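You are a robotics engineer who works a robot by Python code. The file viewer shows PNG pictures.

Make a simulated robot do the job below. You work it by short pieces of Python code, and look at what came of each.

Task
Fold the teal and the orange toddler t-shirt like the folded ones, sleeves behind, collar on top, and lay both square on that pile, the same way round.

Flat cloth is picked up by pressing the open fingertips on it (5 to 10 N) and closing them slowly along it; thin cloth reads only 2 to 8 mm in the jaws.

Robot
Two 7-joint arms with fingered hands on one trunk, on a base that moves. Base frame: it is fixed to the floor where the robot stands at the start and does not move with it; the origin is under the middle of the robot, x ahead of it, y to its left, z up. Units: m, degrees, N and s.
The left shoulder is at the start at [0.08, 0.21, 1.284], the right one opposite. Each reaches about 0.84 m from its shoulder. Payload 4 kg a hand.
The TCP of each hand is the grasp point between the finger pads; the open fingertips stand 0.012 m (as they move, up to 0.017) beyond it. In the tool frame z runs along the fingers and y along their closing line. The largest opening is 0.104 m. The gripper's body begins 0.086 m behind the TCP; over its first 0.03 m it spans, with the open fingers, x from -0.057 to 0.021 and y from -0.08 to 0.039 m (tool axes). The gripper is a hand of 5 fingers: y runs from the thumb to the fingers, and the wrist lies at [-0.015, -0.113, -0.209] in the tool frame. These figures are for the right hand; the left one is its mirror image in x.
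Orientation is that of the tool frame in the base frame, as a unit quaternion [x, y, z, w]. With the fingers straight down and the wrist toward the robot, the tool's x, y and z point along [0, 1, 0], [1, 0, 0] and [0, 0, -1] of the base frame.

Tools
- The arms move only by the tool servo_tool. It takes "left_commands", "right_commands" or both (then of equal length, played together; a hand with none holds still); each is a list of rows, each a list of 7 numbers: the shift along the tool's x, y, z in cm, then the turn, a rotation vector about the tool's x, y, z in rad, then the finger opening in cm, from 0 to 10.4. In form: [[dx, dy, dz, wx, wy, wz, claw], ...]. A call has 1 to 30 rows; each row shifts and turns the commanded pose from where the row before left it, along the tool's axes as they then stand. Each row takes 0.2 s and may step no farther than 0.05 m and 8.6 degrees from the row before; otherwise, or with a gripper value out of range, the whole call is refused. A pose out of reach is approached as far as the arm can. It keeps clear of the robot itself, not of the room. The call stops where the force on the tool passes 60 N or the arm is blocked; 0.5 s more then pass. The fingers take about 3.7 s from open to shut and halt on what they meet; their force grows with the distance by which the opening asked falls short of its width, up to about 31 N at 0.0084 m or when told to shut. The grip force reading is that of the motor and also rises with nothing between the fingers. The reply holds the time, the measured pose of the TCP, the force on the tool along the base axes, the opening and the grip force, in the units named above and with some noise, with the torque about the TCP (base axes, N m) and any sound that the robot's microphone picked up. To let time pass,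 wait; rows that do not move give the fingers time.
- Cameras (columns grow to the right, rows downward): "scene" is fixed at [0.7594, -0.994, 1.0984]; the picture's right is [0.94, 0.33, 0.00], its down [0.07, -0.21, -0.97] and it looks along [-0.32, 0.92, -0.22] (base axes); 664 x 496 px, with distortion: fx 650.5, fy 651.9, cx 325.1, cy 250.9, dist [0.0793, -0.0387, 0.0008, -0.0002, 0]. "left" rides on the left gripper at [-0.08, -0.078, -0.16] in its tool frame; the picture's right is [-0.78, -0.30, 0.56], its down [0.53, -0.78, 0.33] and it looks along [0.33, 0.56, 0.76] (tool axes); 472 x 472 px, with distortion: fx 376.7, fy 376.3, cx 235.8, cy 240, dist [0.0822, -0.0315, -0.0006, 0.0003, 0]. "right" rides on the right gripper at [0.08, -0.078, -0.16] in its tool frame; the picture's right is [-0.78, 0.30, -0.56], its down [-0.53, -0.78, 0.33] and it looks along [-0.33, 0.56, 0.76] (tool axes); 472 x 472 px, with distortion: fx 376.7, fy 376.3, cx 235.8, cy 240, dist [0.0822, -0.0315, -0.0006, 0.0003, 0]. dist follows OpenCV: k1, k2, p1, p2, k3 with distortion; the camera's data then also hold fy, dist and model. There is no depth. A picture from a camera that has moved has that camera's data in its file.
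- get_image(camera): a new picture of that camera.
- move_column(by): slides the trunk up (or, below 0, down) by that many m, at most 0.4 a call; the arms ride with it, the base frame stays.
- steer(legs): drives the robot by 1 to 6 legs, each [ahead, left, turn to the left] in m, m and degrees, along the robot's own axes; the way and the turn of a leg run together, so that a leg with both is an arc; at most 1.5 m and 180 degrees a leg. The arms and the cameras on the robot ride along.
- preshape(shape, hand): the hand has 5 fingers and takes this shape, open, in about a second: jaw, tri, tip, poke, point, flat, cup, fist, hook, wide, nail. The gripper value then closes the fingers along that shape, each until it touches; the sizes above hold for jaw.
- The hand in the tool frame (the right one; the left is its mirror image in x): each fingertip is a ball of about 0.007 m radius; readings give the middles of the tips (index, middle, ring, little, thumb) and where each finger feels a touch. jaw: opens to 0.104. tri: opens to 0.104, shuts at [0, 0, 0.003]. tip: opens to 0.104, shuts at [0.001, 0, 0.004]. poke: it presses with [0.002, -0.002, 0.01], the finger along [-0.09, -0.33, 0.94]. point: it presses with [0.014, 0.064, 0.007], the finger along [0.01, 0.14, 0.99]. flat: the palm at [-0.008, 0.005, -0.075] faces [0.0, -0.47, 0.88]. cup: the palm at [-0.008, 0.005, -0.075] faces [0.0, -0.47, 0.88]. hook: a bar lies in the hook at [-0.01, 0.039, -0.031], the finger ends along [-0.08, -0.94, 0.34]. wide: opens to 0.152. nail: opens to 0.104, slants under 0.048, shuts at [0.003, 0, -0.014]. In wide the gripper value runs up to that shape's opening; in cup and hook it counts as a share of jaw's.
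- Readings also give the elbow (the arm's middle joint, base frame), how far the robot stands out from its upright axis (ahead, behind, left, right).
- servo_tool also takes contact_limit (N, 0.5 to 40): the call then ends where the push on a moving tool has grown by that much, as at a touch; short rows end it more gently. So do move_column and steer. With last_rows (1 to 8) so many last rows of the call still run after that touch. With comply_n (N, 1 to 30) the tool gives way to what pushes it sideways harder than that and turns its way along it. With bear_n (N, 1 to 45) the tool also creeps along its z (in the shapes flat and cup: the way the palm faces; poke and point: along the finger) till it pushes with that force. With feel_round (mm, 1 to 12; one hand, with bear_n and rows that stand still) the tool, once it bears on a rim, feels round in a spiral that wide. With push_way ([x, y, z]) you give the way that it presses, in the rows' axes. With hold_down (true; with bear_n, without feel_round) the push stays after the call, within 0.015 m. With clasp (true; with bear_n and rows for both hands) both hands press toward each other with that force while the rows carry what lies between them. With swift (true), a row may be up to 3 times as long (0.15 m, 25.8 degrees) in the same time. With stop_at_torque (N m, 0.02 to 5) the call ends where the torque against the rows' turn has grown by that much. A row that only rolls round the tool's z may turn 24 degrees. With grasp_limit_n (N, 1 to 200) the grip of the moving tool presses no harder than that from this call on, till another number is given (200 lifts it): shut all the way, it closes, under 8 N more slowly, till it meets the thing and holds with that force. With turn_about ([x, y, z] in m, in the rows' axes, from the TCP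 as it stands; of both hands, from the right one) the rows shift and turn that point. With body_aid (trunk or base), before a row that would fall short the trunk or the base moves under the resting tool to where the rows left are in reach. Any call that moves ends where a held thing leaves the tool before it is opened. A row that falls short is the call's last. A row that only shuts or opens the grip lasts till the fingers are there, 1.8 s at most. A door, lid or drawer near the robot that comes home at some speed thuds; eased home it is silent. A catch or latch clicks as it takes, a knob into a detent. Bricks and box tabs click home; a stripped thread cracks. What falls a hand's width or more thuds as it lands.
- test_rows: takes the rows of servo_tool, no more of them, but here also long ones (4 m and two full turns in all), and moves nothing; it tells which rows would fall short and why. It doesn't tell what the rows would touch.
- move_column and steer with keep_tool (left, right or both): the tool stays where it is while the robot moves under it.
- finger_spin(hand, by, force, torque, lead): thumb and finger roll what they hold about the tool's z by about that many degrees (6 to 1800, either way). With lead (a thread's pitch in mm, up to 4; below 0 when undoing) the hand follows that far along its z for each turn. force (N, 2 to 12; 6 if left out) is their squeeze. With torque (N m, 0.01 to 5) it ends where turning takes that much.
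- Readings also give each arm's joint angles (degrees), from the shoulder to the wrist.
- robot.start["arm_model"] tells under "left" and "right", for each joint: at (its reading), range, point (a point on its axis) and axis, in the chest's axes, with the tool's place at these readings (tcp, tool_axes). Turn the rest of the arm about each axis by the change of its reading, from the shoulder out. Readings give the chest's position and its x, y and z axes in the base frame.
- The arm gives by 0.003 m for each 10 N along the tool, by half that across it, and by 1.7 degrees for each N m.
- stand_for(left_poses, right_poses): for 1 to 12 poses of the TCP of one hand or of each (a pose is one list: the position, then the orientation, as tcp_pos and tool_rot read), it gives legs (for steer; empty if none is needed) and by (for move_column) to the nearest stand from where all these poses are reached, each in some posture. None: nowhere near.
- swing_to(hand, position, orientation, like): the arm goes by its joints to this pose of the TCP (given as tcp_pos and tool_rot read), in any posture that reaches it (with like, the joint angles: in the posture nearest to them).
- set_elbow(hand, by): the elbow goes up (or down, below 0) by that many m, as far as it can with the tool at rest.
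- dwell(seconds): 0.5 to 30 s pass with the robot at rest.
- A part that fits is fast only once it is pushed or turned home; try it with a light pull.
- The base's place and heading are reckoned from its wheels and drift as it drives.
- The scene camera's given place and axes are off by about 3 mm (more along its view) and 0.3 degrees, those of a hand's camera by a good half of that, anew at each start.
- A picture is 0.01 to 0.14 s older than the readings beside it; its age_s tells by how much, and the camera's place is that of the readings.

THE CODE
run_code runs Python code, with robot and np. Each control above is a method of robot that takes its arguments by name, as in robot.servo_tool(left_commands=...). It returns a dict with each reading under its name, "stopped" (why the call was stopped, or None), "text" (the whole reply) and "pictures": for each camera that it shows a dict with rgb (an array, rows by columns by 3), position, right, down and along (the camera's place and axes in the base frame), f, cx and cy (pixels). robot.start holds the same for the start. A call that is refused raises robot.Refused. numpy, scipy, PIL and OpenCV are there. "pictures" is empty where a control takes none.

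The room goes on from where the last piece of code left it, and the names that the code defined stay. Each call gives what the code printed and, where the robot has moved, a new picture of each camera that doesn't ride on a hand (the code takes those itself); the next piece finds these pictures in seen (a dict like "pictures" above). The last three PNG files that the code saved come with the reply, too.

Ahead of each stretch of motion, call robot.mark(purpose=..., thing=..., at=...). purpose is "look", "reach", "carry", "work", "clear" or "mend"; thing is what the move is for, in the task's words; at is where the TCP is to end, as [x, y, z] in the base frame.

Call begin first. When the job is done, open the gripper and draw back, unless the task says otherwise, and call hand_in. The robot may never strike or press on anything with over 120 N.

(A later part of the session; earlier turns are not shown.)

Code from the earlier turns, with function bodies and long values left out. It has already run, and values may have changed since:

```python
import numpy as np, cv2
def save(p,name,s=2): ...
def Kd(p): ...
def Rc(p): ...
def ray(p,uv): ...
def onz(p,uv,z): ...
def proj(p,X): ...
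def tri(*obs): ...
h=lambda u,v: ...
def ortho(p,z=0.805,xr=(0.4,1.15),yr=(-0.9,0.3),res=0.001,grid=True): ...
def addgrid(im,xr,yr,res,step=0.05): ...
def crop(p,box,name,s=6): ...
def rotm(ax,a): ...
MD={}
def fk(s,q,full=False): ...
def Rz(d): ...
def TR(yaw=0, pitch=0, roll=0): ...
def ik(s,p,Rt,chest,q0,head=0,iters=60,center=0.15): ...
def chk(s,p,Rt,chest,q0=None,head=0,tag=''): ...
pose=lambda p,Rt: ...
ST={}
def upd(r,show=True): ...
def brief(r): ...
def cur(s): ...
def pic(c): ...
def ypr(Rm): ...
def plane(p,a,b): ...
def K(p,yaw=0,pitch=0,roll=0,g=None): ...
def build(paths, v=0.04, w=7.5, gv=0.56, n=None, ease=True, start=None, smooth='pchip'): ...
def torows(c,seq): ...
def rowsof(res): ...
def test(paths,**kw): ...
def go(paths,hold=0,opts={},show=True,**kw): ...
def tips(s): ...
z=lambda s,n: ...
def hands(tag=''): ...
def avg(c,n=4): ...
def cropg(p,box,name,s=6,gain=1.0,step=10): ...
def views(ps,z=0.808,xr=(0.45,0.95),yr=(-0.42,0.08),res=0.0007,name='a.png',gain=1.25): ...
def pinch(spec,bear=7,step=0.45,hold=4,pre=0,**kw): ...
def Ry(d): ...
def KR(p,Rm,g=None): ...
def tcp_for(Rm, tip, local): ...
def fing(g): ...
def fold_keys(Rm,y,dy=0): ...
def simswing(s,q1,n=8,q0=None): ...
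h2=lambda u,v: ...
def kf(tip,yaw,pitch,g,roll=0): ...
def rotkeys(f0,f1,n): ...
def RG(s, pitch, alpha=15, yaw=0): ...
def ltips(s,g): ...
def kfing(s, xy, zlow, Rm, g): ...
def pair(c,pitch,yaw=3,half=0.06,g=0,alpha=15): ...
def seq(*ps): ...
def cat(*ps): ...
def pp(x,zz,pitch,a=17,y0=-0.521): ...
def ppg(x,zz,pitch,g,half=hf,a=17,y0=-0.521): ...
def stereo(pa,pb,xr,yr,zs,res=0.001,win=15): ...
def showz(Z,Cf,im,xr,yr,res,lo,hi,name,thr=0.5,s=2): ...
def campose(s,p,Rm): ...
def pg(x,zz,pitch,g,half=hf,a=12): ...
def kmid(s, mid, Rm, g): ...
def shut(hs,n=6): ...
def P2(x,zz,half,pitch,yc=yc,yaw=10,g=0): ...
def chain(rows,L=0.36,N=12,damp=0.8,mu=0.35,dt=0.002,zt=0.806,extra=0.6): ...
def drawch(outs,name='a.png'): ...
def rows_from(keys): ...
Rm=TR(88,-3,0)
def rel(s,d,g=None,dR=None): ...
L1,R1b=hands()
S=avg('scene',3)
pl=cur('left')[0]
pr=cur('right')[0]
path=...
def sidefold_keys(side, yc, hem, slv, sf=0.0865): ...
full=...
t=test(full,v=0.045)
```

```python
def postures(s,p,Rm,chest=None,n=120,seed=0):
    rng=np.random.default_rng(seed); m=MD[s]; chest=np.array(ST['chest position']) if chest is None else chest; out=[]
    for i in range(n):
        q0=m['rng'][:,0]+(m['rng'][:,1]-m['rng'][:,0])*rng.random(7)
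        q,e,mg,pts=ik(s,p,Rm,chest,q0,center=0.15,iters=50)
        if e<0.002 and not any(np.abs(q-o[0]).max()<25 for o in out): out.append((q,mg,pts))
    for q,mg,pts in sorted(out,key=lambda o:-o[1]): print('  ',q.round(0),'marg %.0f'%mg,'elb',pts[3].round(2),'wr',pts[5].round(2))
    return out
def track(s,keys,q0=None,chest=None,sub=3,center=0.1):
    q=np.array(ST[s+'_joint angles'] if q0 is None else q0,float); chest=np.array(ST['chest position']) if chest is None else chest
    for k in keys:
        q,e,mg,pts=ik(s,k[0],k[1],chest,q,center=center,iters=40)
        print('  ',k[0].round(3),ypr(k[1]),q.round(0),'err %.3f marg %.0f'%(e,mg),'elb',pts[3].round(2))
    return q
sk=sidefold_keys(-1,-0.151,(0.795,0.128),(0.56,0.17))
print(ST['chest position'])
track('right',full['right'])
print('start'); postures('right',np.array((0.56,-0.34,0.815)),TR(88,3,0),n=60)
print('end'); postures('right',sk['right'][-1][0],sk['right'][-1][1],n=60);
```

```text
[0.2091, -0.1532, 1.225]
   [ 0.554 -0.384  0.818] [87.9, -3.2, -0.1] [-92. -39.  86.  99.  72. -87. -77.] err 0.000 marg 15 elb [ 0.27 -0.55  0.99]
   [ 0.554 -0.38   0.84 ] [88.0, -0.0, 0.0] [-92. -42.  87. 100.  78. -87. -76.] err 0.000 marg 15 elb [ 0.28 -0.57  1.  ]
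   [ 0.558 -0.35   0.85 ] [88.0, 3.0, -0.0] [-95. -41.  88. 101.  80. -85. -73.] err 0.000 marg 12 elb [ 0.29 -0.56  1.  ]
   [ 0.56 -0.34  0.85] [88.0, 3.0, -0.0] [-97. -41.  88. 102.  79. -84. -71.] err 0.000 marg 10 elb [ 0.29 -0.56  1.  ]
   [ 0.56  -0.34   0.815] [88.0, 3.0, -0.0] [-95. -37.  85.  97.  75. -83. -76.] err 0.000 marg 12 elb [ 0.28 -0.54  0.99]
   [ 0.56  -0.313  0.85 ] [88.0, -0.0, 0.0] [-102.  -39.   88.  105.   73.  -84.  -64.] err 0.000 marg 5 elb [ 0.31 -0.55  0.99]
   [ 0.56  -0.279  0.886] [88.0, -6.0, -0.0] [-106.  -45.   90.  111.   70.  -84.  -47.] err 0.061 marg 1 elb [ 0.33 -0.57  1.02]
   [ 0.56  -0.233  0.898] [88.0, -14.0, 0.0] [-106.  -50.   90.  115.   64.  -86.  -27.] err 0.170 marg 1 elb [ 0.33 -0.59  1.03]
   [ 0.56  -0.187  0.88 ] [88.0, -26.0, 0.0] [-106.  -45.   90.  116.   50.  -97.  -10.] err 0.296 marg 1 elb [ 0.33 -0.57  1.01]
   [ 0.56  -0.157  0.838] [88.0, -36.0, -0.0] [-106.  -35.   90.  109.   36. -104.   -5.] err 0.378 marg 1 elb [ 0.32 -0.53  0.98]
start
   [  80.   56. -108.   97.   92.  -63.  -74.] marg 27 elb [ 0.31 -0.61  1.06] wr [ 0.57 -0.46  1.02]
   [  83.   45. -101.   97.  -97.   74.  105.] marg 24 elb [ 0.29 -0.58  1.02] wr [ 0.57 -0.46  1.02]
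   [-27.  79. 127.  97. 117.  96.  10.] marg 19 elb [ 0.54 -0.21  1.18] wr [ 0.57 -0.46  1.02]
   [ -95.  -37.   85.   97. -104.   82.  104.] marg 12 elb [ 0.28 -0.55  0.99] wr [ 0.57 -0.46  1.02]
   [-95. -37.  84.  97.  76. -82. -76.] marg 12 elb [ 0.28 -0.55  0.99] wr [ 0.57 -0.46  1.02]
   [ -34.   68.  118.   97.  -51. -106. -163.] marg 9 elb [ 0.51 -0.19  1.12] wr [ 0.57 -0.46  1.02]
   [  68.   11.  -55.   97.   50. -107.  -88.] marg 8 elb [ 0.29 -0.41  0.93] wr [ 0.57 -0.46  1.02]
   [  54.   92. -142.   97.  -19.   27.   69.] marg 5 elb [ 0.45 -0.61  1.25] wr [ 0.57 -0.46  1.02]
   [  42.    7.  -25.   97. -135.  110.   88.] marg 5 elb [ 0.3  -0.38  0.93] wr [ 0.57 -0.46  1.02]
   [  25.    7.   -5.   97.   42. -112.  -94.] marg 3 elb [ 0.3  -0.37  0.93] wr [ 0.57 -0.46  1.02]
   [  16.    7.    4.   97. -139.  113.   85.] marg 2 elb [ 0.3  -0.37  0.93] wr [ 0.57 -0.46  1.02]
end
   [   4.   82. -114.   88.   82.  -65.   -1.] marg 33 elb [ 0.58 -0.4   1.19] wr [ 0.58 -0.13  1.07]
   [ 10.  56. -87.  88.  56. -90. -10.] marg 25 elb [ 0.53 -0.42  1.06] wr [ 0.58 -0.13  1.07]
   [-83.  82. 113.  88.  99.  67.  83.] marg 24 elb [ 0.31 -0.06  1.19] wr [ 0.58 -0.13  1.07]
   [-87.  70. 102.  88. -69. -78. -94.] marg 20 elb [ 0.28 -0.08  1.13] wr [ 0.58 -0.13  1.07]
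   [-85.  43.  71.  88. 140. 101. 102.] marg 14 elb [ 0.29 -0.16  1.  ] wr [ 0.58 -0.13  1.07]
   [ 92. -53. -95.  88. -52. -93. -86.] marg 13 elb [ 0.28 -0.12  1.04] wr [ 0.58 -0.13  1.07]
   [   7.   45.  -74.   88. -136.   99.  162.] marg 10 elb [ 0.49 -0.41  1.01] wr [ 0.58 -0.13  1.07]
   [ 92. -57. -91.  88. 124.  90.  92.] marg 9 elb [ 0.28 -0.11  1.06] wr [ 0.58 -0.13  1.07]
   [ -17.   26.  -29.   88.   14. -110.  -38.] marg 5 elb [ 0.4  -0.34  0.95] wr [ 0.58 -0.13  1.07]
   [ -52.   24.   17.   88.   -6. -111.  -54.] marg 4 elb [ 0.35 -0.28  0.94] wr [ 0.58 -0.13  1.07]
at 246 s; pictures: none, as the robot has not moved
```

```python
ch=np.array(ST['chest position'])
qa=chk('right',(0.55,-0.375,0.87),TR(88,0,0),ch,ST['right_joint angles'])
qa,_,_,_=ik('right',(0.55,-0.375,0.87),TR(88,0,0),ch,ST['right_joint angles'],center=0); print(qa.round())
for q0 in ([80,56,-108,97,92,-63,-74],[75,40,-90,100,75,-85,-74],[68,25,-70,100,60,-100,-80]):
    qb,e,m,pts=ik('right',(0.56,-0.34,0.87),TR(88,3,0),ch,q0,center=0); print(qb.round(),e,m)
    simswing('right',qb,9,qa)
```

```text
right [ 0.55  -0.375  0.87 ] q [-94. -45.  89. 105.  81. -88. -71.] err 0.000 marg 13 elb [ 0.28 -0.58  1.01] wr [ 0.56 -0.49  1.08]
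[-95. -35.  98. 105.  73. -98. -73.]
[  79.   61. -103.  104.   95.  -67.  -68.] 1.868577939584479e-16 27.698993823314623
0.0 [ 0.55  -0.375  0.87 ] [88.0, -0.0, 0.0] elb [ 0.28 -0.53  0.98] wr [ 0.56 -0.49  1.08]
0.12 [ 0.493 -0.276  0.842] [84.4, 15.9, 9.9] elb [ 0.23 -0.47  0.95] wr [ 0.53 -0.45  1.01]
0.25 [ 0.495 -0.17   0.882] [82.7, 32.7, 12.0] elb [ 0.23 -0.41  0.93] wr [ 0.53 -0.38  0.99]
0.38 [ 0.534 -0.101  0.962] [88.0, 46.0, 3.9] elb [ 0.27 -0.36  0.93] wr [ 0.55 -0.33  1.02]
0.5 [ 0.575 -0.078  1.038] [101.6, 49.8, -13.4] elb [ 0.34 -0.36  0.93] wr [ 0.59 -0.31  1.08]
0.62 [ 0.605 -0.088  1.072] [110.8, 42.8, -25.6] elb [ 0.39 -0.4   0.95] wr [ 0.61 -0.32  1.14]
0.75 [ 0.624 -0.129  1.045] [109.1, 30.0, -25.3] elb [ 0.42 -0.48  0.98] wr [ 0.62 -0.34  1.16]
0.88 [ 0.622 -0.215  0.967] [100.4, 16.2, -15.7] elb [ 0.39 -0.56  1.03] wr [ 0.61 -0.39  1.13]
1.0 [ 0.56 -0.34  0.87] [88.0, 3.0, -0.0] elb [ 0.32 -0.63  1.08] wr [ 0.57 -0.46  1.07]
[ 82.  40. -88. 104.  79. -88. -69.] 2.668801957267856e-17 25.162872401844865
0.0 [ 0.55  -0.375  0.87 ] [88.0, -0.0, 0.0] elb [ 0.28 -0.53  0.98] wr [ 0.56 -0.49  1.08]
0.12 [ 0.486 -0.31   0.833] [84.1, 10.7, 10.9] elb [ 0.23 -0.48  0.96] wr [ 0.52 -0.46  1.01]
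0.25 [ 0.471 -0.227  0.845] [81.3, 23.0, 15.3] elb [ 0.22 -0.43  0.94] wr [ 0.51 -0.42  0.98]
0.38 [ 0.5   -0.162  0.889] [82.2, 33.7, 12.4] elb [ 0.24 -0.38  0.93] wr [ 0.53 -0.37  0.99]
0.5 [ 0.545 -0.136  0.941] [88.1, 38.9, 2.7] elb [ 0.28 -0.36  0.92] wr [ 0.56 -0.36  1.03]
0.62 [ 0.586 -0.146  0.974] [94.7, 36.1, -8.0] elb [ 0.33 -0.38  0.93] wr [ 0.59 -0.36  1.08]
0.75 [ 0.611 -0.186  0.972] [96.6, 26.9, -12.7] elb [ 0.35 -0.43  0.94] wr [ 0.6  -0.38  1.11]
0.88 [ 0.608 -0.254  0.933] [93.5, 14.8, -9.8] elb [ 0.35 -0.5   0.96] wr [ 0.6  -0.42  1.11]
1.0 [ 0.56 -0.34  0.87] [88.0, 3.0, -0.0] elb [ 0.29 -0.56  1.  ] wr [ 0.57 -0.46  1.07]
[  74.   22.  -67.  104.   64. -105.  -75.] 8.573395381814077e-17 9.642607424307585
0.0 [ 0.55  -0.375  0.87 ] [88.0, -0.0, 0.0] elb [ 0.28 -0.53  0.98] wr [ 0.56 -0.49  1.08]
0.12 [ 0.482 -0.34   0.828] [84.5, 6.2, 10.9] elb [ 0.23 -0.49  0.96] wr [ 0.52 -0.48  1.02]
0.25 [ 0.451 -0.28   0.821] [81.9, 14.4, 16.8] elb [ 0.2  -0.44  0.95] wr [ 0.5  -0.45  0.98]
0.38 [ 0.459 -0.224  0.839] [81.3, 22.5, 17.2] elb [ 0.21 -0.4   0.94] wr [ 0.51 -0.41  0.98]
0.5 [ 0.492 -0.192  0.868] [83.3, 27.7, 12.5] elb [ 0.24 -0.37  0.93] wr [ 0.53 -0.39  0.99]
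0.62 [ 0.533 -0.192  0.893] [87.0, 27.9, 5.0] elb [ 0.27 -0.36  0.93] wr [ 0.56 -0.39  1.02]
0.75 [ 0.565 -0.22   0.905] [89.7, 22.7, -1.3] elb [ 0.3  -0.38  0.93] wr [ 0.57 -0.41  1.05]
0.88 [ 0.578 -0.273  0.897] [89.8, 13.6, -3.3] elb [ 0.32 -0.42  0.93] wr [ 0.58 -0.43  1.07]
1.0 [ 0.56 -0.34  0.87] [88.0, 3.0, 0.0] elb [ 0.3  -0.47  0.95] wr [ 0.57 -0.46  1.07]
at 246 s; pictures: none, as the robot has not moved
```

```python
def testk(keys,quiet=False):
    # keys as long rows
    rw=rows_from(keys); r=robot.test_rows(**rw); t=r['text'].split('\n')[0]
    if not quiet: print(t)
    return t
tailR=[K((0.56,-0.34,0.85),88,3,0,3.2),K((0.56,-0.34,0.815),88,3,0,3.2)]+sk['right']
for mid in [[K((0.62,-0.37,0.90),45,0,0,3.2)],[K((0.60,-0.36,0.90),40,10,0,3.2),K((0.66,-0.33,0.90),40,10,0,3.2)],[K((0.57,-0.36,0.88),30,10,0,3.2),K((0.66,-0.33,0.90),30,10,0,3.2)],
            [K((0.55,-0.33,0.87),60,25,0,3.2),K((0.60,-0.26,0.90),70,30,0,3.2),K((0.61,-0.28,0.90),85,20,0,3.2)],
            [K((0.53,-0.30,0.87),75,30,0,3.2),K((0.53,-0.20,0.88),80,35,0,3.2),K((0.61,-0.22,0.90),88,25,0,3.2)],
            [K((0.56,-0.36,0.88),10,15,0,3.2),K((0.70,-0.33,0.90),20,10,0,3.2)]]:
    testk({'right':[K(pr+[0,0.004,0.03],88,0,0,3.2)]+mid+tailR})
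```

```text
right hand would fall short: row 6, 7, 8, 9 (row 6: joint 1 at its end (1 is at the shoulder); short by 0.029 m and 4.0 degrees; another posture of the arm reaches the last pose; with body_aid the robot looks for a place from which the rows are in reach)
right hand would fall short: row 7, 8, 9, 10 (row 7: joint 1 at its end (1 is at the shoulder); short by 0.029 m and 4.0 degrees; another posture of the arm reaches the last pose; with body_aid the robot looks for a place from which the rows are in reach)
every row is in reach
every row is in reach
every row is in reach
every row is in reach
at 246 s; pictures: scene
```

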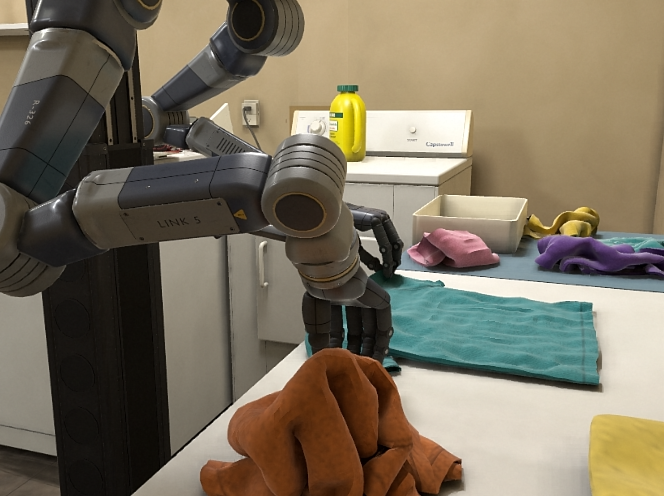

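```python
path={'left':[K(pl+[-0.002,0,-0.001],-10,28,0,2.2),K(pl+[-0.004,0,0.05],-12,22,0,3.4),K((0.64,-0.03,0.92),-25,12,0,3.4),K((0.73,-0.10,0.92),-50,6,0,3.4),K((0.795,-0.287,0.865),-88,0,0,3.4)],
      'right':[K(pr+[0,0.004,0.03],86,2,0,3.0),K((0.55,-0.33,0.885),60,25,0,3.2),K((0.60,-0.26,0.905),70,30,0,3.2),K((0.61,-0.28,0.90),85,20,0,3.2),K((0.56,-0.34,0.855),88,3,0,3.2)]}
t=test(path,v=0.045)
t2=testk(cat(path,{'left':[K((0.795,-0.29,0.815),-88,0,0,3.4)],'right':[K((0.56,-0.34,0.815),88,3,0,3.2)]},sk))
if 'every row is in reach' in t['text'] and 'every row is in reach' in t2:
    robot.mark(purpose='reach',thing='teal t-shirt right side (hem corner and sleeve)',at=[0.795,-0.29,0.815])
    r=go(path,v=0.045,hold=1)
    L1=avg('left',3); R1b=avg('right',3); hands(); S=avg('scene',3)
    views([S,L1,R1b],z=0.81,xr=(0.42,0.95),yr=(-0.46,0.12),res=0.001,name='a.png')
```

```text
26 rows: every row is in reach
left fingertips at the last pose, as now bent (base frame): [[0.789, -0.296, 0.862], [0.806, -0.292, 0.864], [0.823, -0.288, 0.866], [0.838, -0.289, 0.878], [0.796, -0.286, 0.866]]
right fingertips at the last pose, as now bent (base frame): [[0.554, -0.324, 0.85], [0.571, -0.324, 0.85], [0.588, -0.324, 0.854], [0.603, -0.323, 0.866], [0.559, -0.359, 0.849]]
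every row is in reach
t 252.1 stopped None
  left [0.7967, -0.288, 0.8648] ypr [-87.9, -0.1, 0.1] F [0.8, -1.9, -1.4] w 0.0342 gf 0.0 q [-22, 65, -10, 20, 44, -70, -70] elb [0.535, -0.04, 1.081]
  right [0.5613, -0.3412, 0.8524] ypr [88.1, 3.1, -0.2] F [1.5, -0.7, -0.5] w 0.03 gf 0.1 q [42, 10, -25, 103, 48, -115, -86] elb [0.308, -0.392, 0.926]
   err left [ 0.0017 -0.001  -0.0002]
   err right [ 0.0013 -0.0012 -0.0026]
left joints allow a turn about the tool's z of: [0.0, -130.0]
right joints allow a turn about the tool's z of: [80.0, 0.0]
at 252 s; pictures: scene, hands.png, a.png
```

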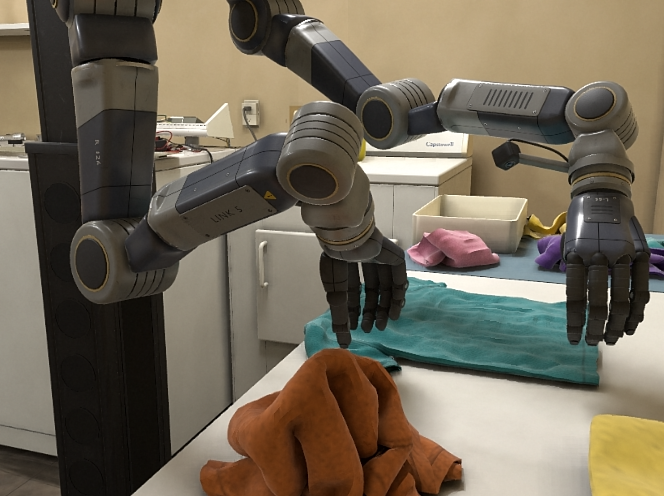

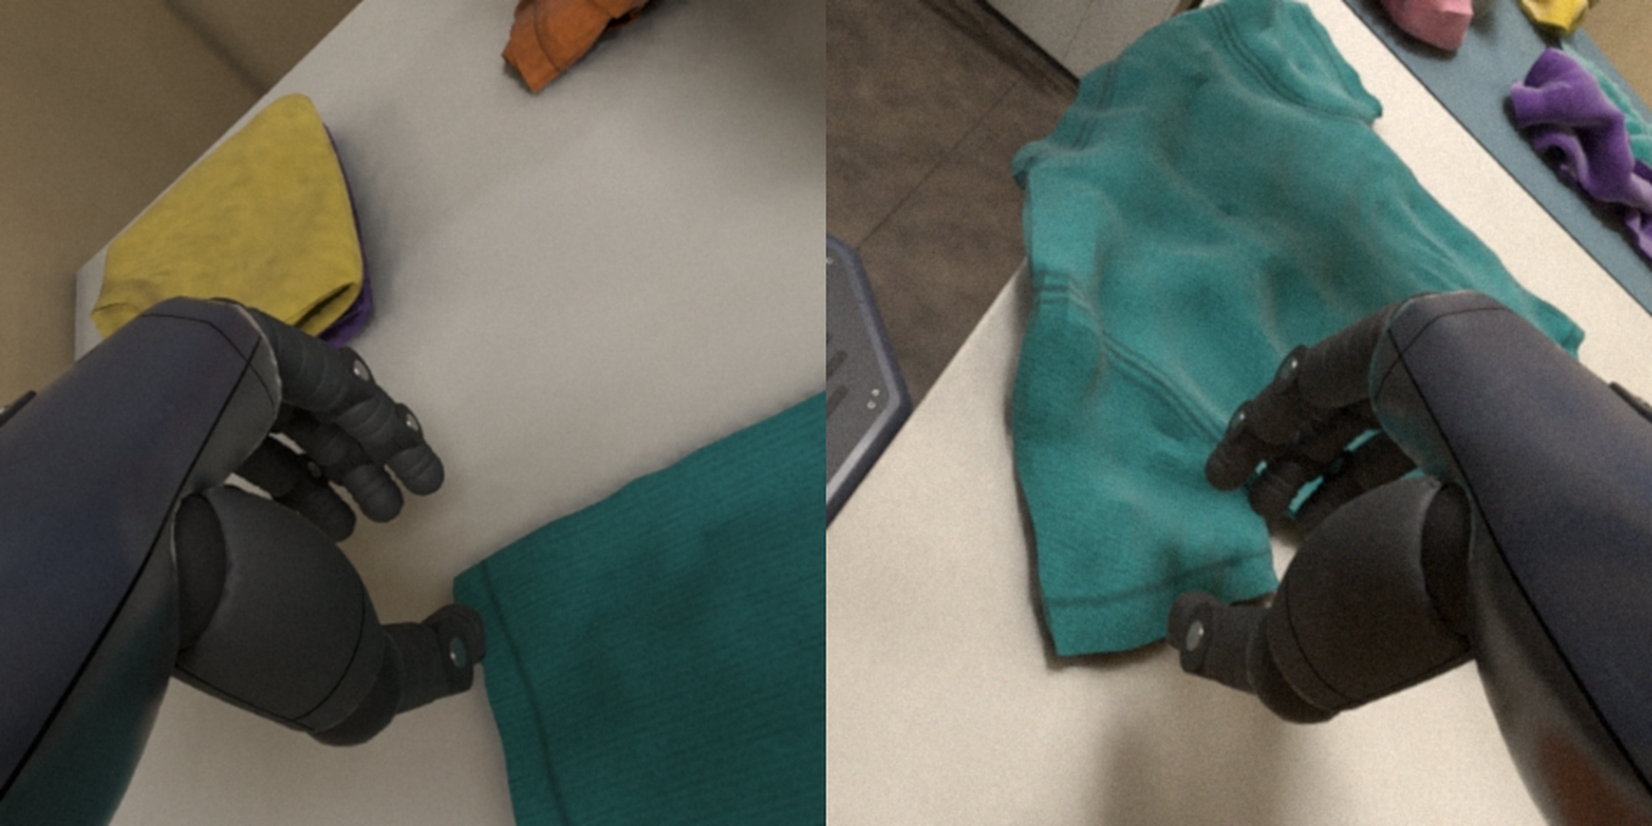

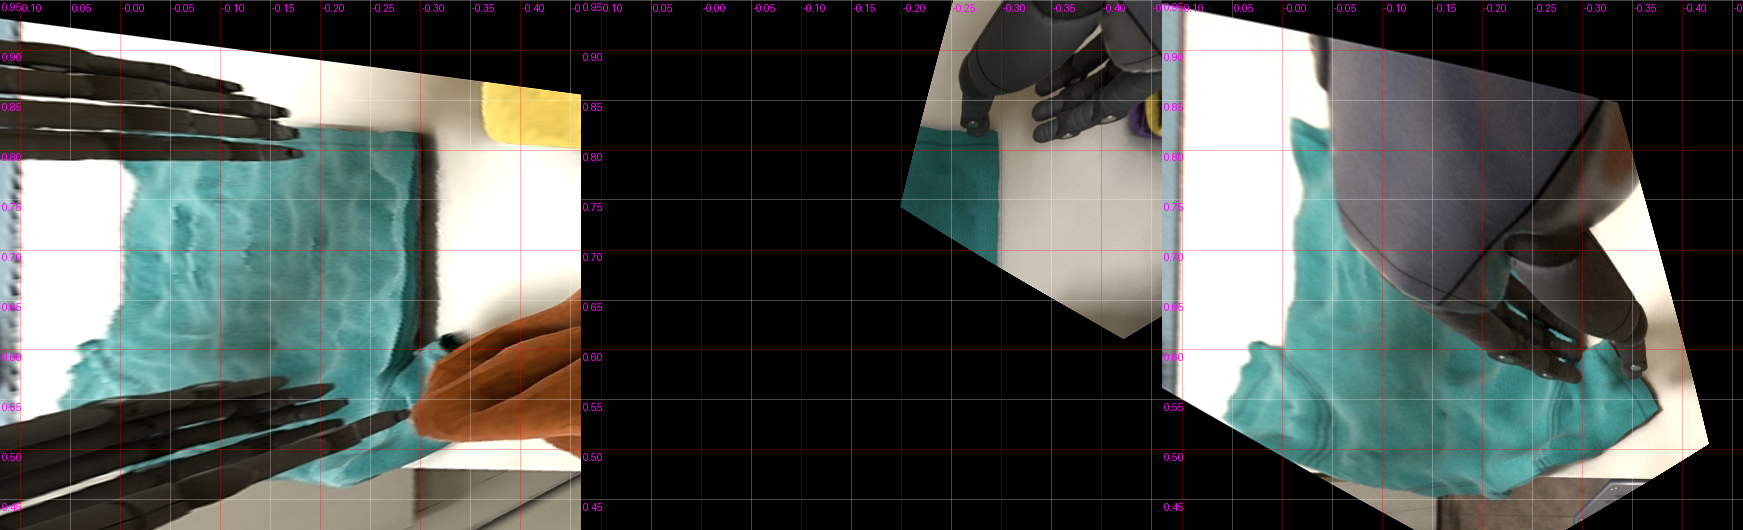

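```python
r=upd(robot.move_column(by=-0.025),False); print(ST['chest position'])
path={'left':[K((0.797,-0.298,0.832),-88,0,0,3.4),K((0.797,-0.298,0.815),-88,0,0,3.4)],'right':[K((0.556,-0.342,0.826),88,4,0,3.2),K((0.556,-0.342,0.815),88,4,0,3.2)]}
t=test(path,v=0.012)
if 'every row is in reach' in t['text']:
    r=go(path,v=0.012)
    r=upd(robot.servo_tool(left_commands=z('left',4),right_commands=z('right',4),bear_n=8))
    print(tips('left'),tips('right'))
    hands()
```

```text
[0.2115, -0.1539, 1.1994]
5 rows: every row is in reach
left fingertips at the last pose, as now bent (base frame): [[0.79, -0.321, 0.811], [0.807, -0.32, 0.811], [0.824, -0.321, 0.815], [0.839, -0.321, 0.827], [0.795, -0.273, 0.812]]
right fingertips at the last pose, as now bent (base frame): [[0.55, -0.318, 0.813], [0.567, -0.319, 0.813], [0.584, -0.319, 0.817], [0.599, -0.319, 0.829], [0.554, -0.364, 0.811]]
t 255.2 stopped None
  left [0.7973, -0.298, 0.8139] ypr [-87.8, -0.1, 0.1] F [1.2, -1.0, -0.5] w 0.0343 gf 0.1 q [-24, 69, -9, 8, 45, -63, -75] elb [0.539, -0.052, 1.073]
  right [0.555, -0.3414, 0.8151] ypr [88.1, 3.6, -0.1] F [0.3, -1.3, 2.1] w 0.0312 gf 0.1 q [43, 8, -25, 102, 47, -114, -89] elb [0.299, -0.385, 0.9]
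   err left [ 0.0003  0.     -0.0011]
   err right [-0.001   0.0006  0.0001]
left joints allow a turn about the tool's z of: [0.0, -120.0]
right joints allow a turn about the tool's z of: [70.0, -160.0]
t 256.5 stopped None
  left [0.7979, -0.2985, 0.8129] ypr [-87.7, -0.0, -0.1] F [1.1, -1.5, 8.6] w 0.0342 gf 0.1 q [-25, 71, -9, 3, 46, -61, -77] elb [0.542, -0.056, 1.084]
  right [0.5546, -0.3412, 0.8142] ypr [88.0, 3.3, 0.1] F [1.0, -1.2, 6.8] w 0.033 gf 0.1 q [43, 8, -25, 102, 47, -114, -89] elb [0.299, -0.385, 0.9]
[[ 0.7929 -0.3226  0.8081]
 [ 0.8102 -0.3222  0.8087]
 [ 0.8275 -0.3217  0.8127]
 [ 0.8427 -0.3224  0.8244]
 [ 0.7972 -0.2733  0.8096]] [[ 0.5492 -0.3172  0.8119]
 [ 0.5663 -0.3179  0.8118]
 [ 0.5831 -0.3178  0.8158]
 [ 0.5986 -0.3189  0.8278]
 [ 0.5542 -0.3647  0.81  ]]
at 257 s; pictures: scene, hands.png
```

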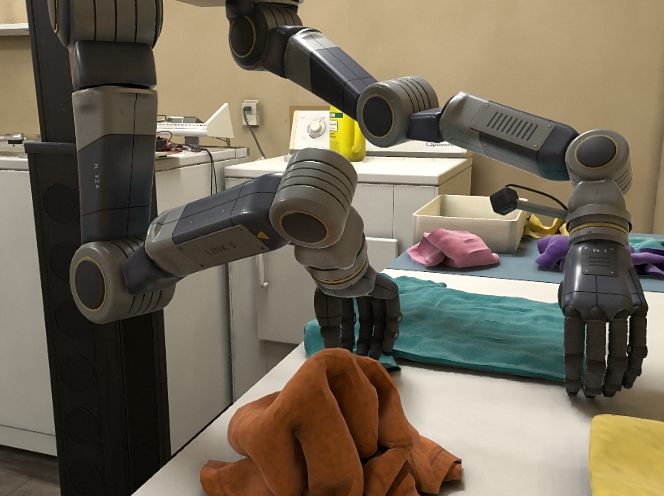

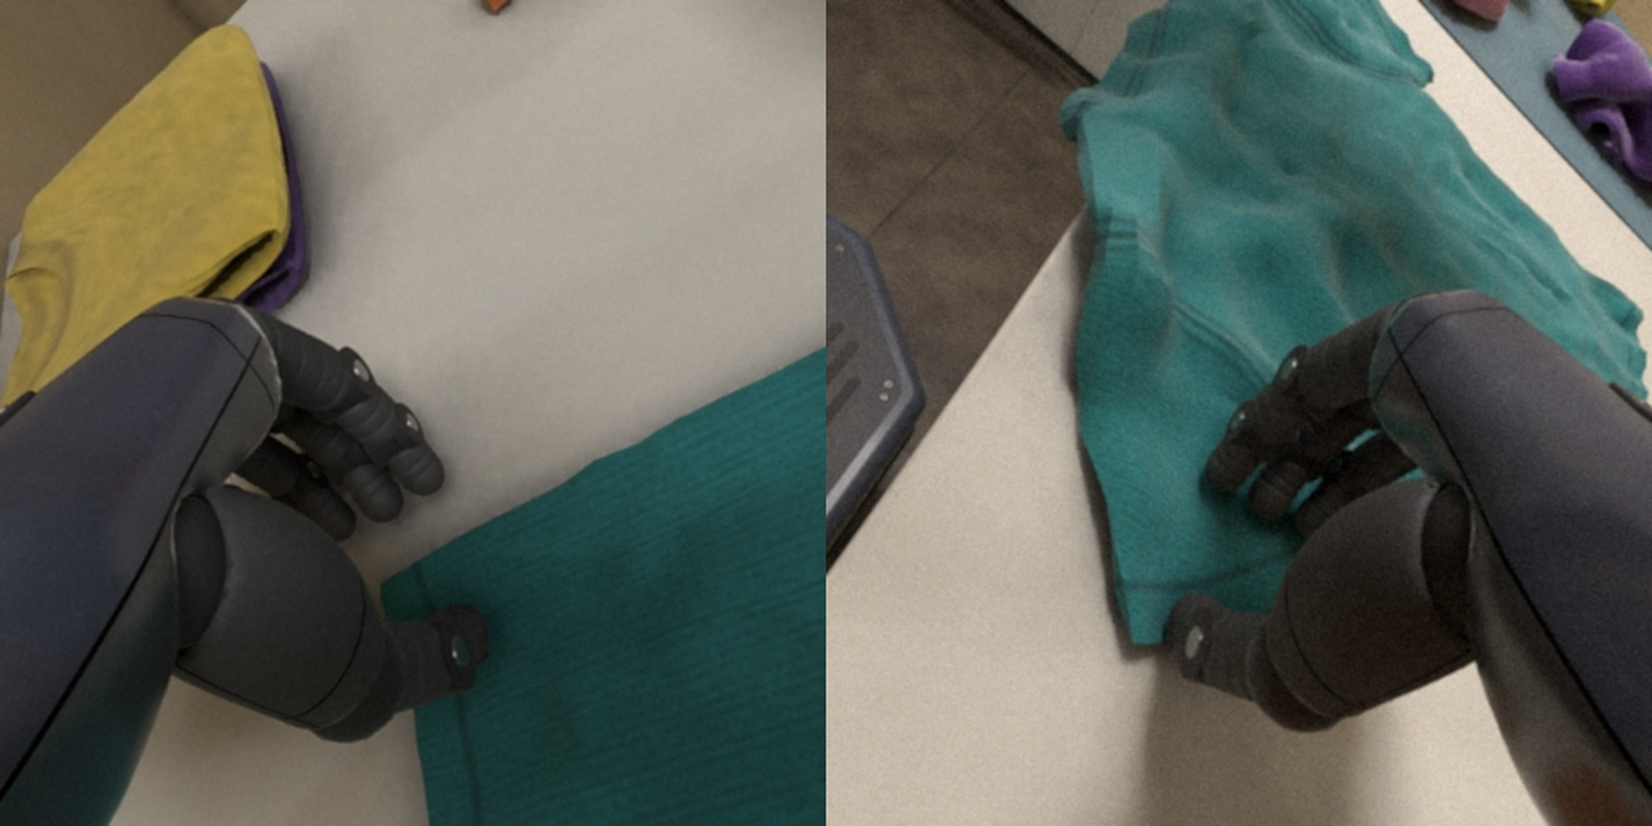

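```python
r=pinch({'left':-1,'right':+1},bear=8,hold=5)
print(tips('left'),tips('right'))
hands()
```

```text
t 259.4 stopped None
  left [0.798, -0.2848, 0.8122] ypr [-87.7, 0.8, -0.1] F [1.5, -1.9, 10.3] w 0.0019 gf 30.7 q [-22, 67, -9, 12, 46, -65, -76] elb [0.537, -0.042, 1.062]
  right [0.5556, -0.327, 0.8126] ypr [87.9, 4.0, -0.0] F [1.5, -1.1, 7.2] w 0.0008 gf 30.9 q [42, 7, -26, 102, 47, -112, -87] elb [0.296, -0.382, 0.9]
['left_touch: [[-0.0061, 0.0136, 0.0123], -, -, -, -]']
[[ 0.7897 -0.2969  0.8082]
 [ 0.8095 -0.2866  0.8118]
 [ 0.8257 -0.2869  0.8115]
 [ 0.8401 -0.288   0.8234]
 [ 0.7939 -0.2868  0.8142]] [[ 0.5483 -0.3173  0.8078]
 [ 0.5667 -0.3221  0.8099]
 [ 0.5832 -0.3261  0.8114]
 [ 0.5978 -0.325   0.8244]
 [ 0.5533 -0.3256  0.8132]]
at 259 s; pictures: scene, hands.png
```

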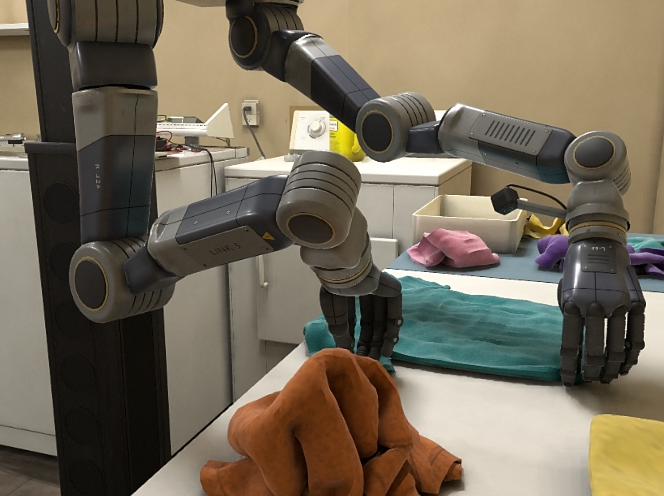

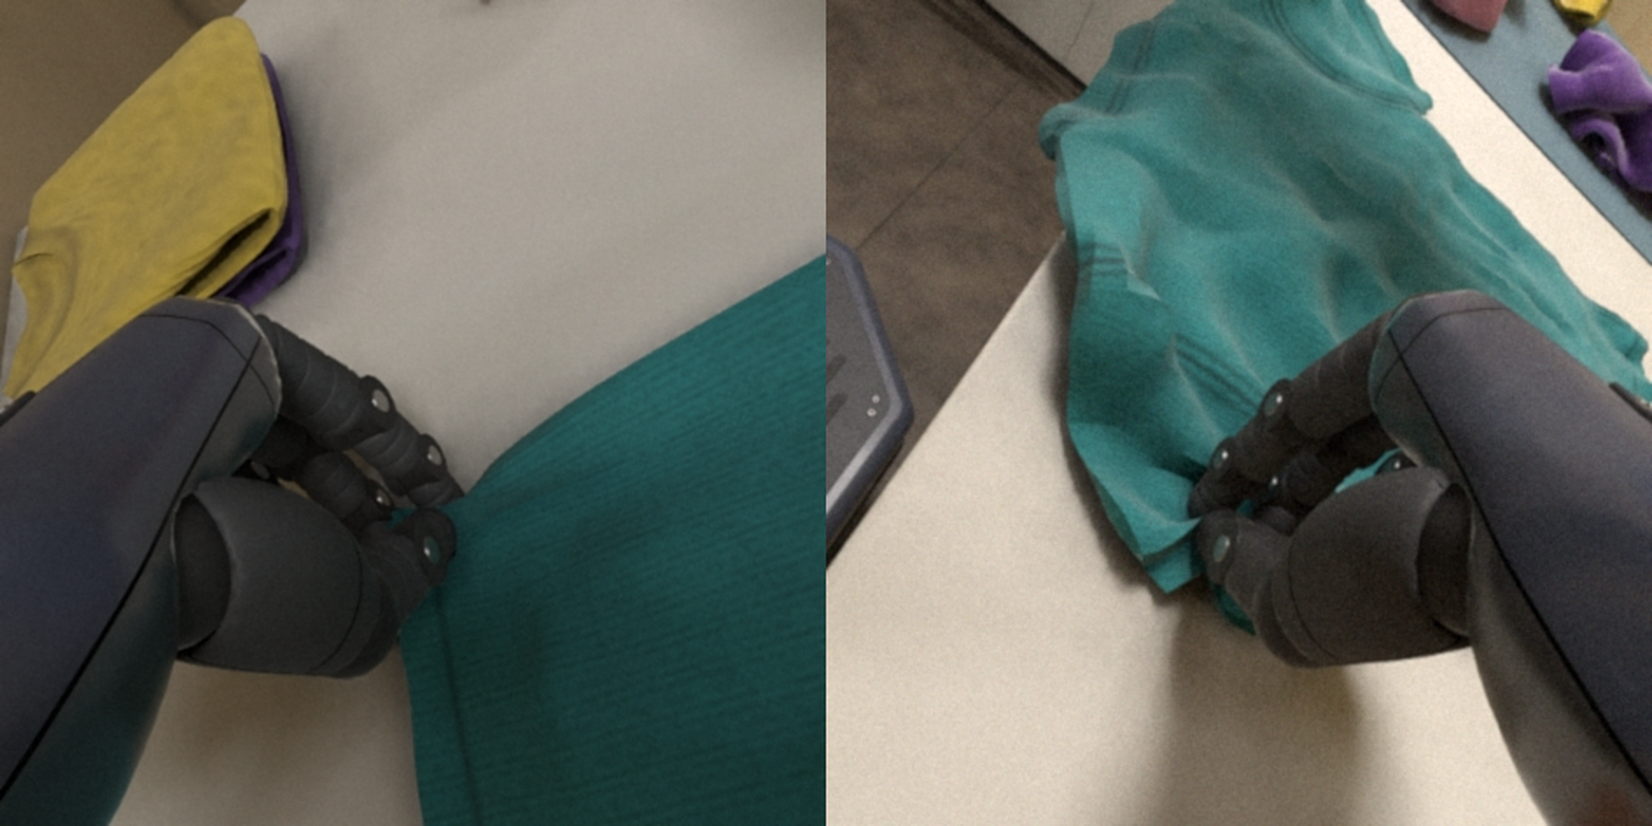

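```python
def sidefold_keys(side,yc,hem,slv,sf=0.084,ych=None):
    hh,sh=('left','right') if side<0 else ('right','left')
    ych=yc if ych is None else ych
    Y=lambda s_:yc+side*s_; Yh=lambda s_:ych+side*s_
    Lh=hem[1]-sf; Ls=slv[1]-sf; yh=side*88; ys=-side*88
    H=[K((hem[0],Yh(hem[1]-0.006),0.836),yh,3,0,0),K((hem[0],Yh(sf+0.02),0.857),yh,8,0,0),K((hem[0],Yh(sf-0.004),0.820+Lh),yh,16,0,0),K((hem[0],Yh(sf-0.03),0.852),yh,27,0,0),K((hem[0],Yh(sf-Lh+0.002),0.826),yh,38,0,0)]
    Sx=[K((slv[0],Y(sf+Ls*0.88),0.816+Ls*0.42),ys,0,0,0),K((slv[0],Y(sf+Ls*0.48),0.816+Ls*0.85),ys,-6,0,0),K((slv[0],Y(sf-0.004),0.816+Ls),ys,-14,0,0),K((slv[0],Y(sf-Ls*0.6),0.816+Ls*0.78),ys,-26,0,0),K((slv[0],Y(sf-Ls*0.96),0.838),ys,-36,0,0)]
    return {hh:H,sh:Sx}
sk=sidefold_keys(-1,-0.152,(0.799,0.132),(0.556,0.176))
t=test(sk,v=0.025)
def part(p,a,b=None): return {s:v[a:b] for s,v in p.items()}
if 'every row is in reach' in t['text']:
    robot.mark(purpose='work',thing='teal t-shirt: fold the right side in',at=[0.556,-0.148,0.838])
    r=go(part(sk,0,3),v=0.025)
    hands(); S=avg('scene',3); cropg(S,(280,200,640,420),'b.png',s=4,gain=1.3,step=20)
```

```text
12 rows: every row is in reach
left fingertips at the last pose, as now bent (base frame): [[0.788, -0.199, 0.824], [0.807, -0.189, 0.821], [0.824, -0.19, 0.822], [0.838, -0.183, 0.833], [0.792, -0.188, 0.823]]
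right fingertips at the last pose, as now bent (base frame): [[0.549, -0.144, 0.825], [0.567, -0.147, 0.829], [0.584, -0.148, 0.832], [0.598, -0.14, 0.842], [0.554, -0.147, 0.835]]
t 262.1 stopped None
  left [0.7959, -0.2297, 0.861] ypr [-88.1, 15.3, -0.1] F [1.8, -0.8, -1.5] w 0.0003 gf 30.6 q [-12, 54, -3, 38, 53, -79, -79] elb [0.513, 0.009, 1.005]
  right [0.5563, -0.2314, 0.9047] ypr [88.1, -14.1, 0.2] F [-0.2, -1.6, -0.8] w 0.0 gf 31.2 q [30, 32, -55, 114, 51, -111, -37] elb [0.408, -0.452, 0.939]
   err left [-0.0031  0.0023 -0.007 ]
   err right [ 0.0003  0.0006 -0.0033]
left joints allow a turn about the tool's z of: [20.0, -170.0]
right joints allow a turn about the tool's z of: [90.0, -170.0]
at 263 s; pictures: scene, hands.png, b.png
```

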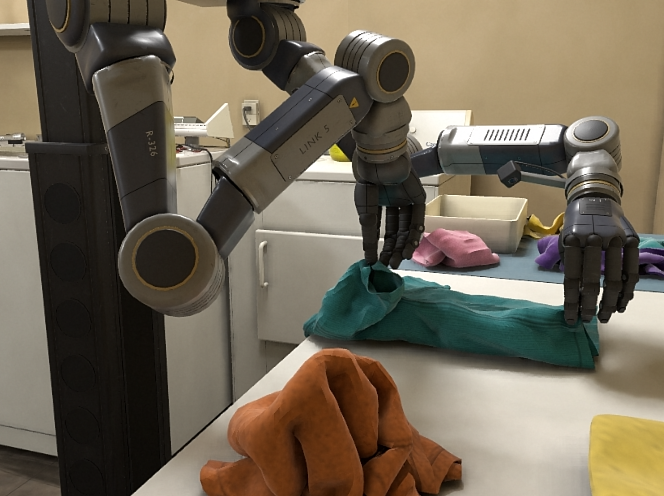

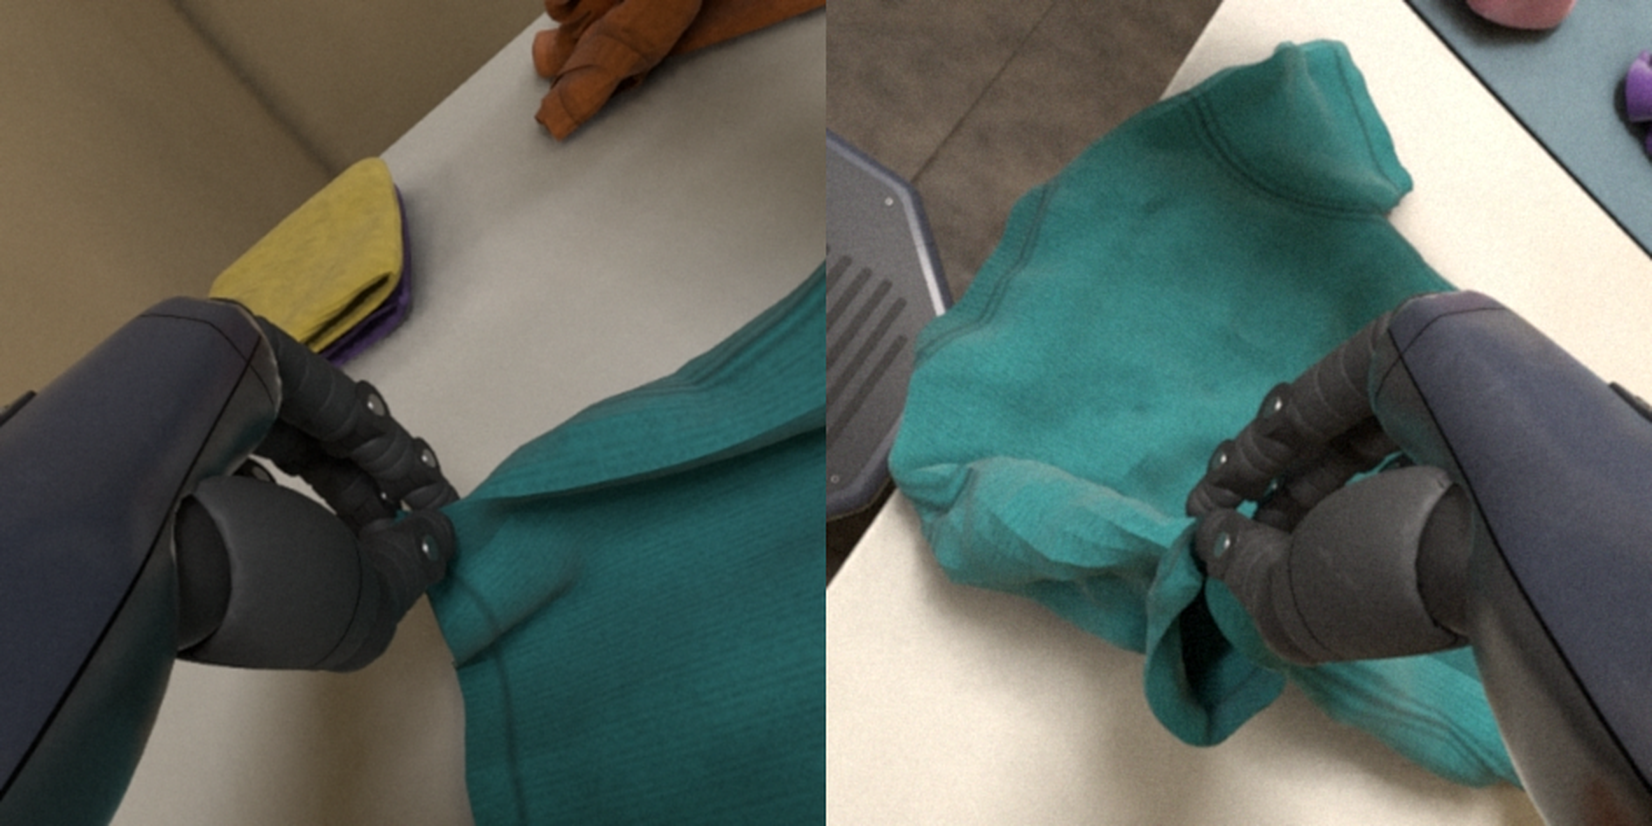

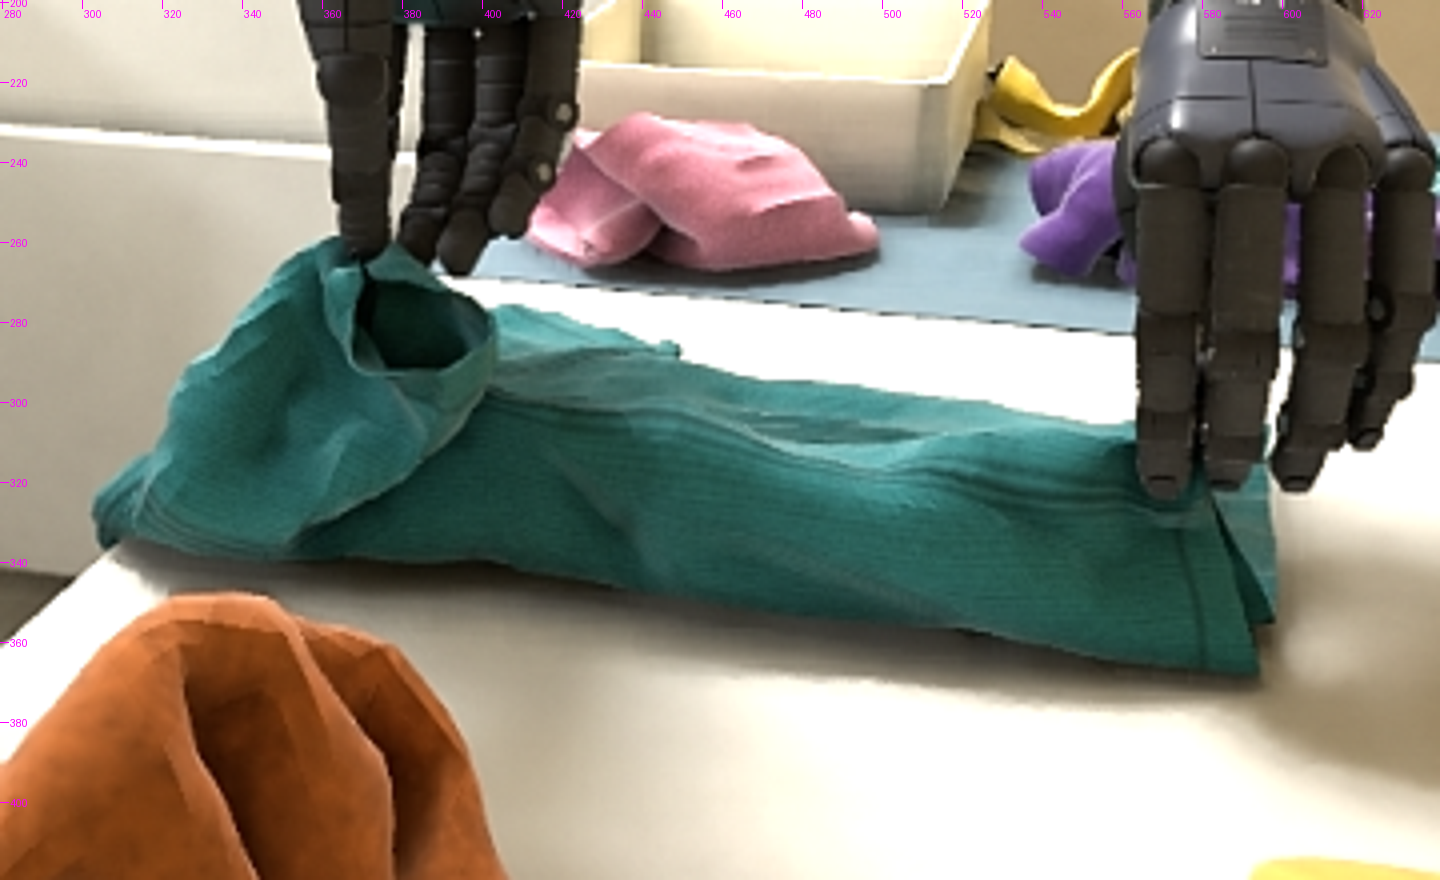

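```python
for uv in [(593,367),(597,354),(520,357),(440,348),(380,339),(330,337),(304,333)]:
    print(uv,onz(S,uv,0.805).round(3))
L1=avg('left',3); R1b=avg('right',3)
views([L1,R1b],z=0.812,xr=(0.42,0.88),yr=(-0.34,0.08),res=0.0005,name='a.png',gain=1.5)
```

```text
(593, 367) [ 0.816 -0.236  0.805]
(597, 354) [ 0.822 -0.192  0.805]
(520, 357) [ 0.738 -0.234  0.805]
(440, 348) [ 0.645 -0.237  0.805]
(380, 339) [ 0.568 -0.232  0.805]
(330, 337) [ 0.506 -0.246  0.805]
(304, 333) [ 0.469 -0.243  0.805]
at 263 s; pictures: a.png
```

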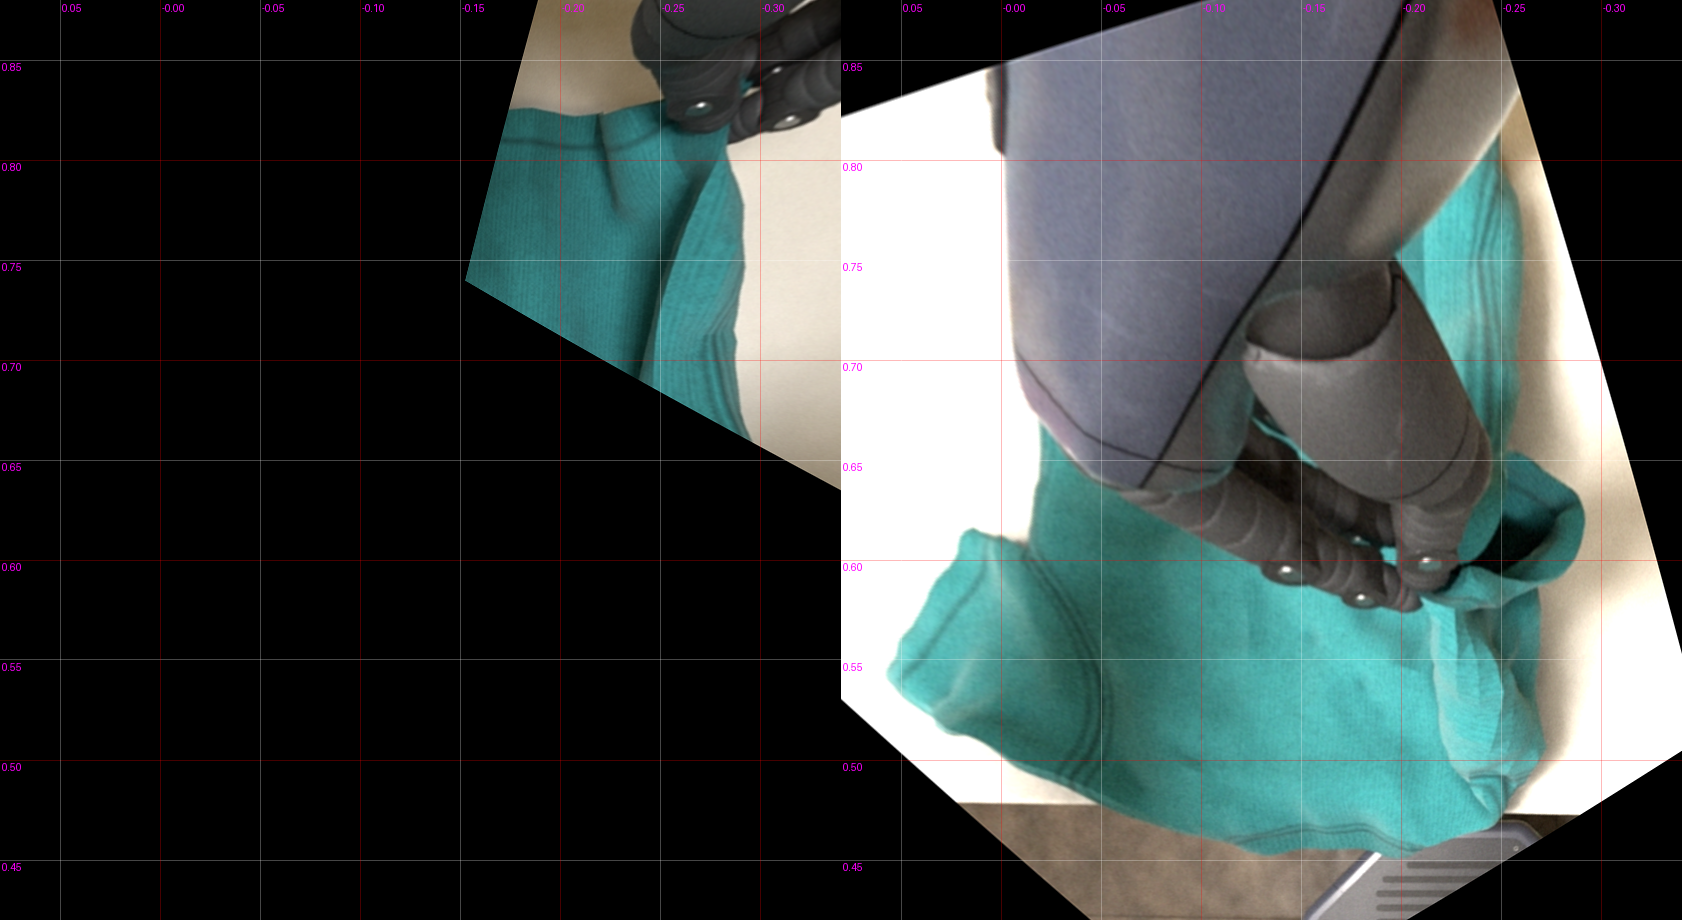

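```python
yc=-0.152; Y=lambda s_:yc-s_
path={'left':[K((0.800,Y(0.068),0.877),-88,20,0,0),K((0.80,Y(0.042),0.859),-88,29,0,0),K((0.80,Y(0.022),0.828),-88,38,0,0)],
      'right':[K((0.552,Y(0.06),0.914),88,-18,0,0),K((0.548,Y(0.015),0.888),88,-27,0,0),K((0.545,Y(-0.02),0.84),88,-36,0,0)]}
t=test(path,v=0.025)
if 'every row is in reach' in t['text']:
    r=go(path,v=0.025)
    hands(); S=avg('scene',3); cropg(S,(280,200,640,420),'b.png',s=4,gain=1.3,step=20)
    L1=avg('left',3); R1b=avg('right',3)
    views([L1,R1b],z=0.815,xr=(0.42,0.88),yr=(-0.34,0.08),res=0.0005,name='a.png',gain=1.5)
```

```text
7 rows: every row is in reach
left fingertips at the last pose, as now bent (base frame): [[0.794, -0.187, 0.832], [0.81, -0.177, 0.828], [0.828, -0.175, 0.829], [0.843, -0.168, 0.84], [0.797, -0.176, 0.831]]
right fingertips at the last pose, as now bent (base frame): [[0.538, -0.129, 0.83], [0.557, -0.131, 0.834], [0.573, -0.133, 0.839], [0.588, -0.126, 0.848], [0.543, -0.132, 0.84]]
t 265.0 stopped None
  left [0.8, -0.1736, 0.8284] ypr [-88.2, 38.1, 0.1] F [-0.1, -2.8, -1.2] w 0.0003 gf 30.6 q [-3, 52, 9, 20, 69, -84, -108] elb [0.514, 0.042, 1.0]
  right [0.5449, -0.1333, 0.8401] ypr [88.2, -35.9, 0.2] F [0.8, 1.0, -1.6] w 0.0 gf 31.1 q [2, 50, -75, 90, 50, -100, -10] elb [0.515, -0.392, 1.004]
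   err left [0.     0.0004 0.0004]
   err right [-0.0001 -0.0013  0.0001]
left joints allow a turn about the tool's z of: [0.0, -100.0]
right joints allow a turn about the tool's z of: [60.0, -70.0]
at 268 s; pictures: scene, hands.png, b.png, a.png
```

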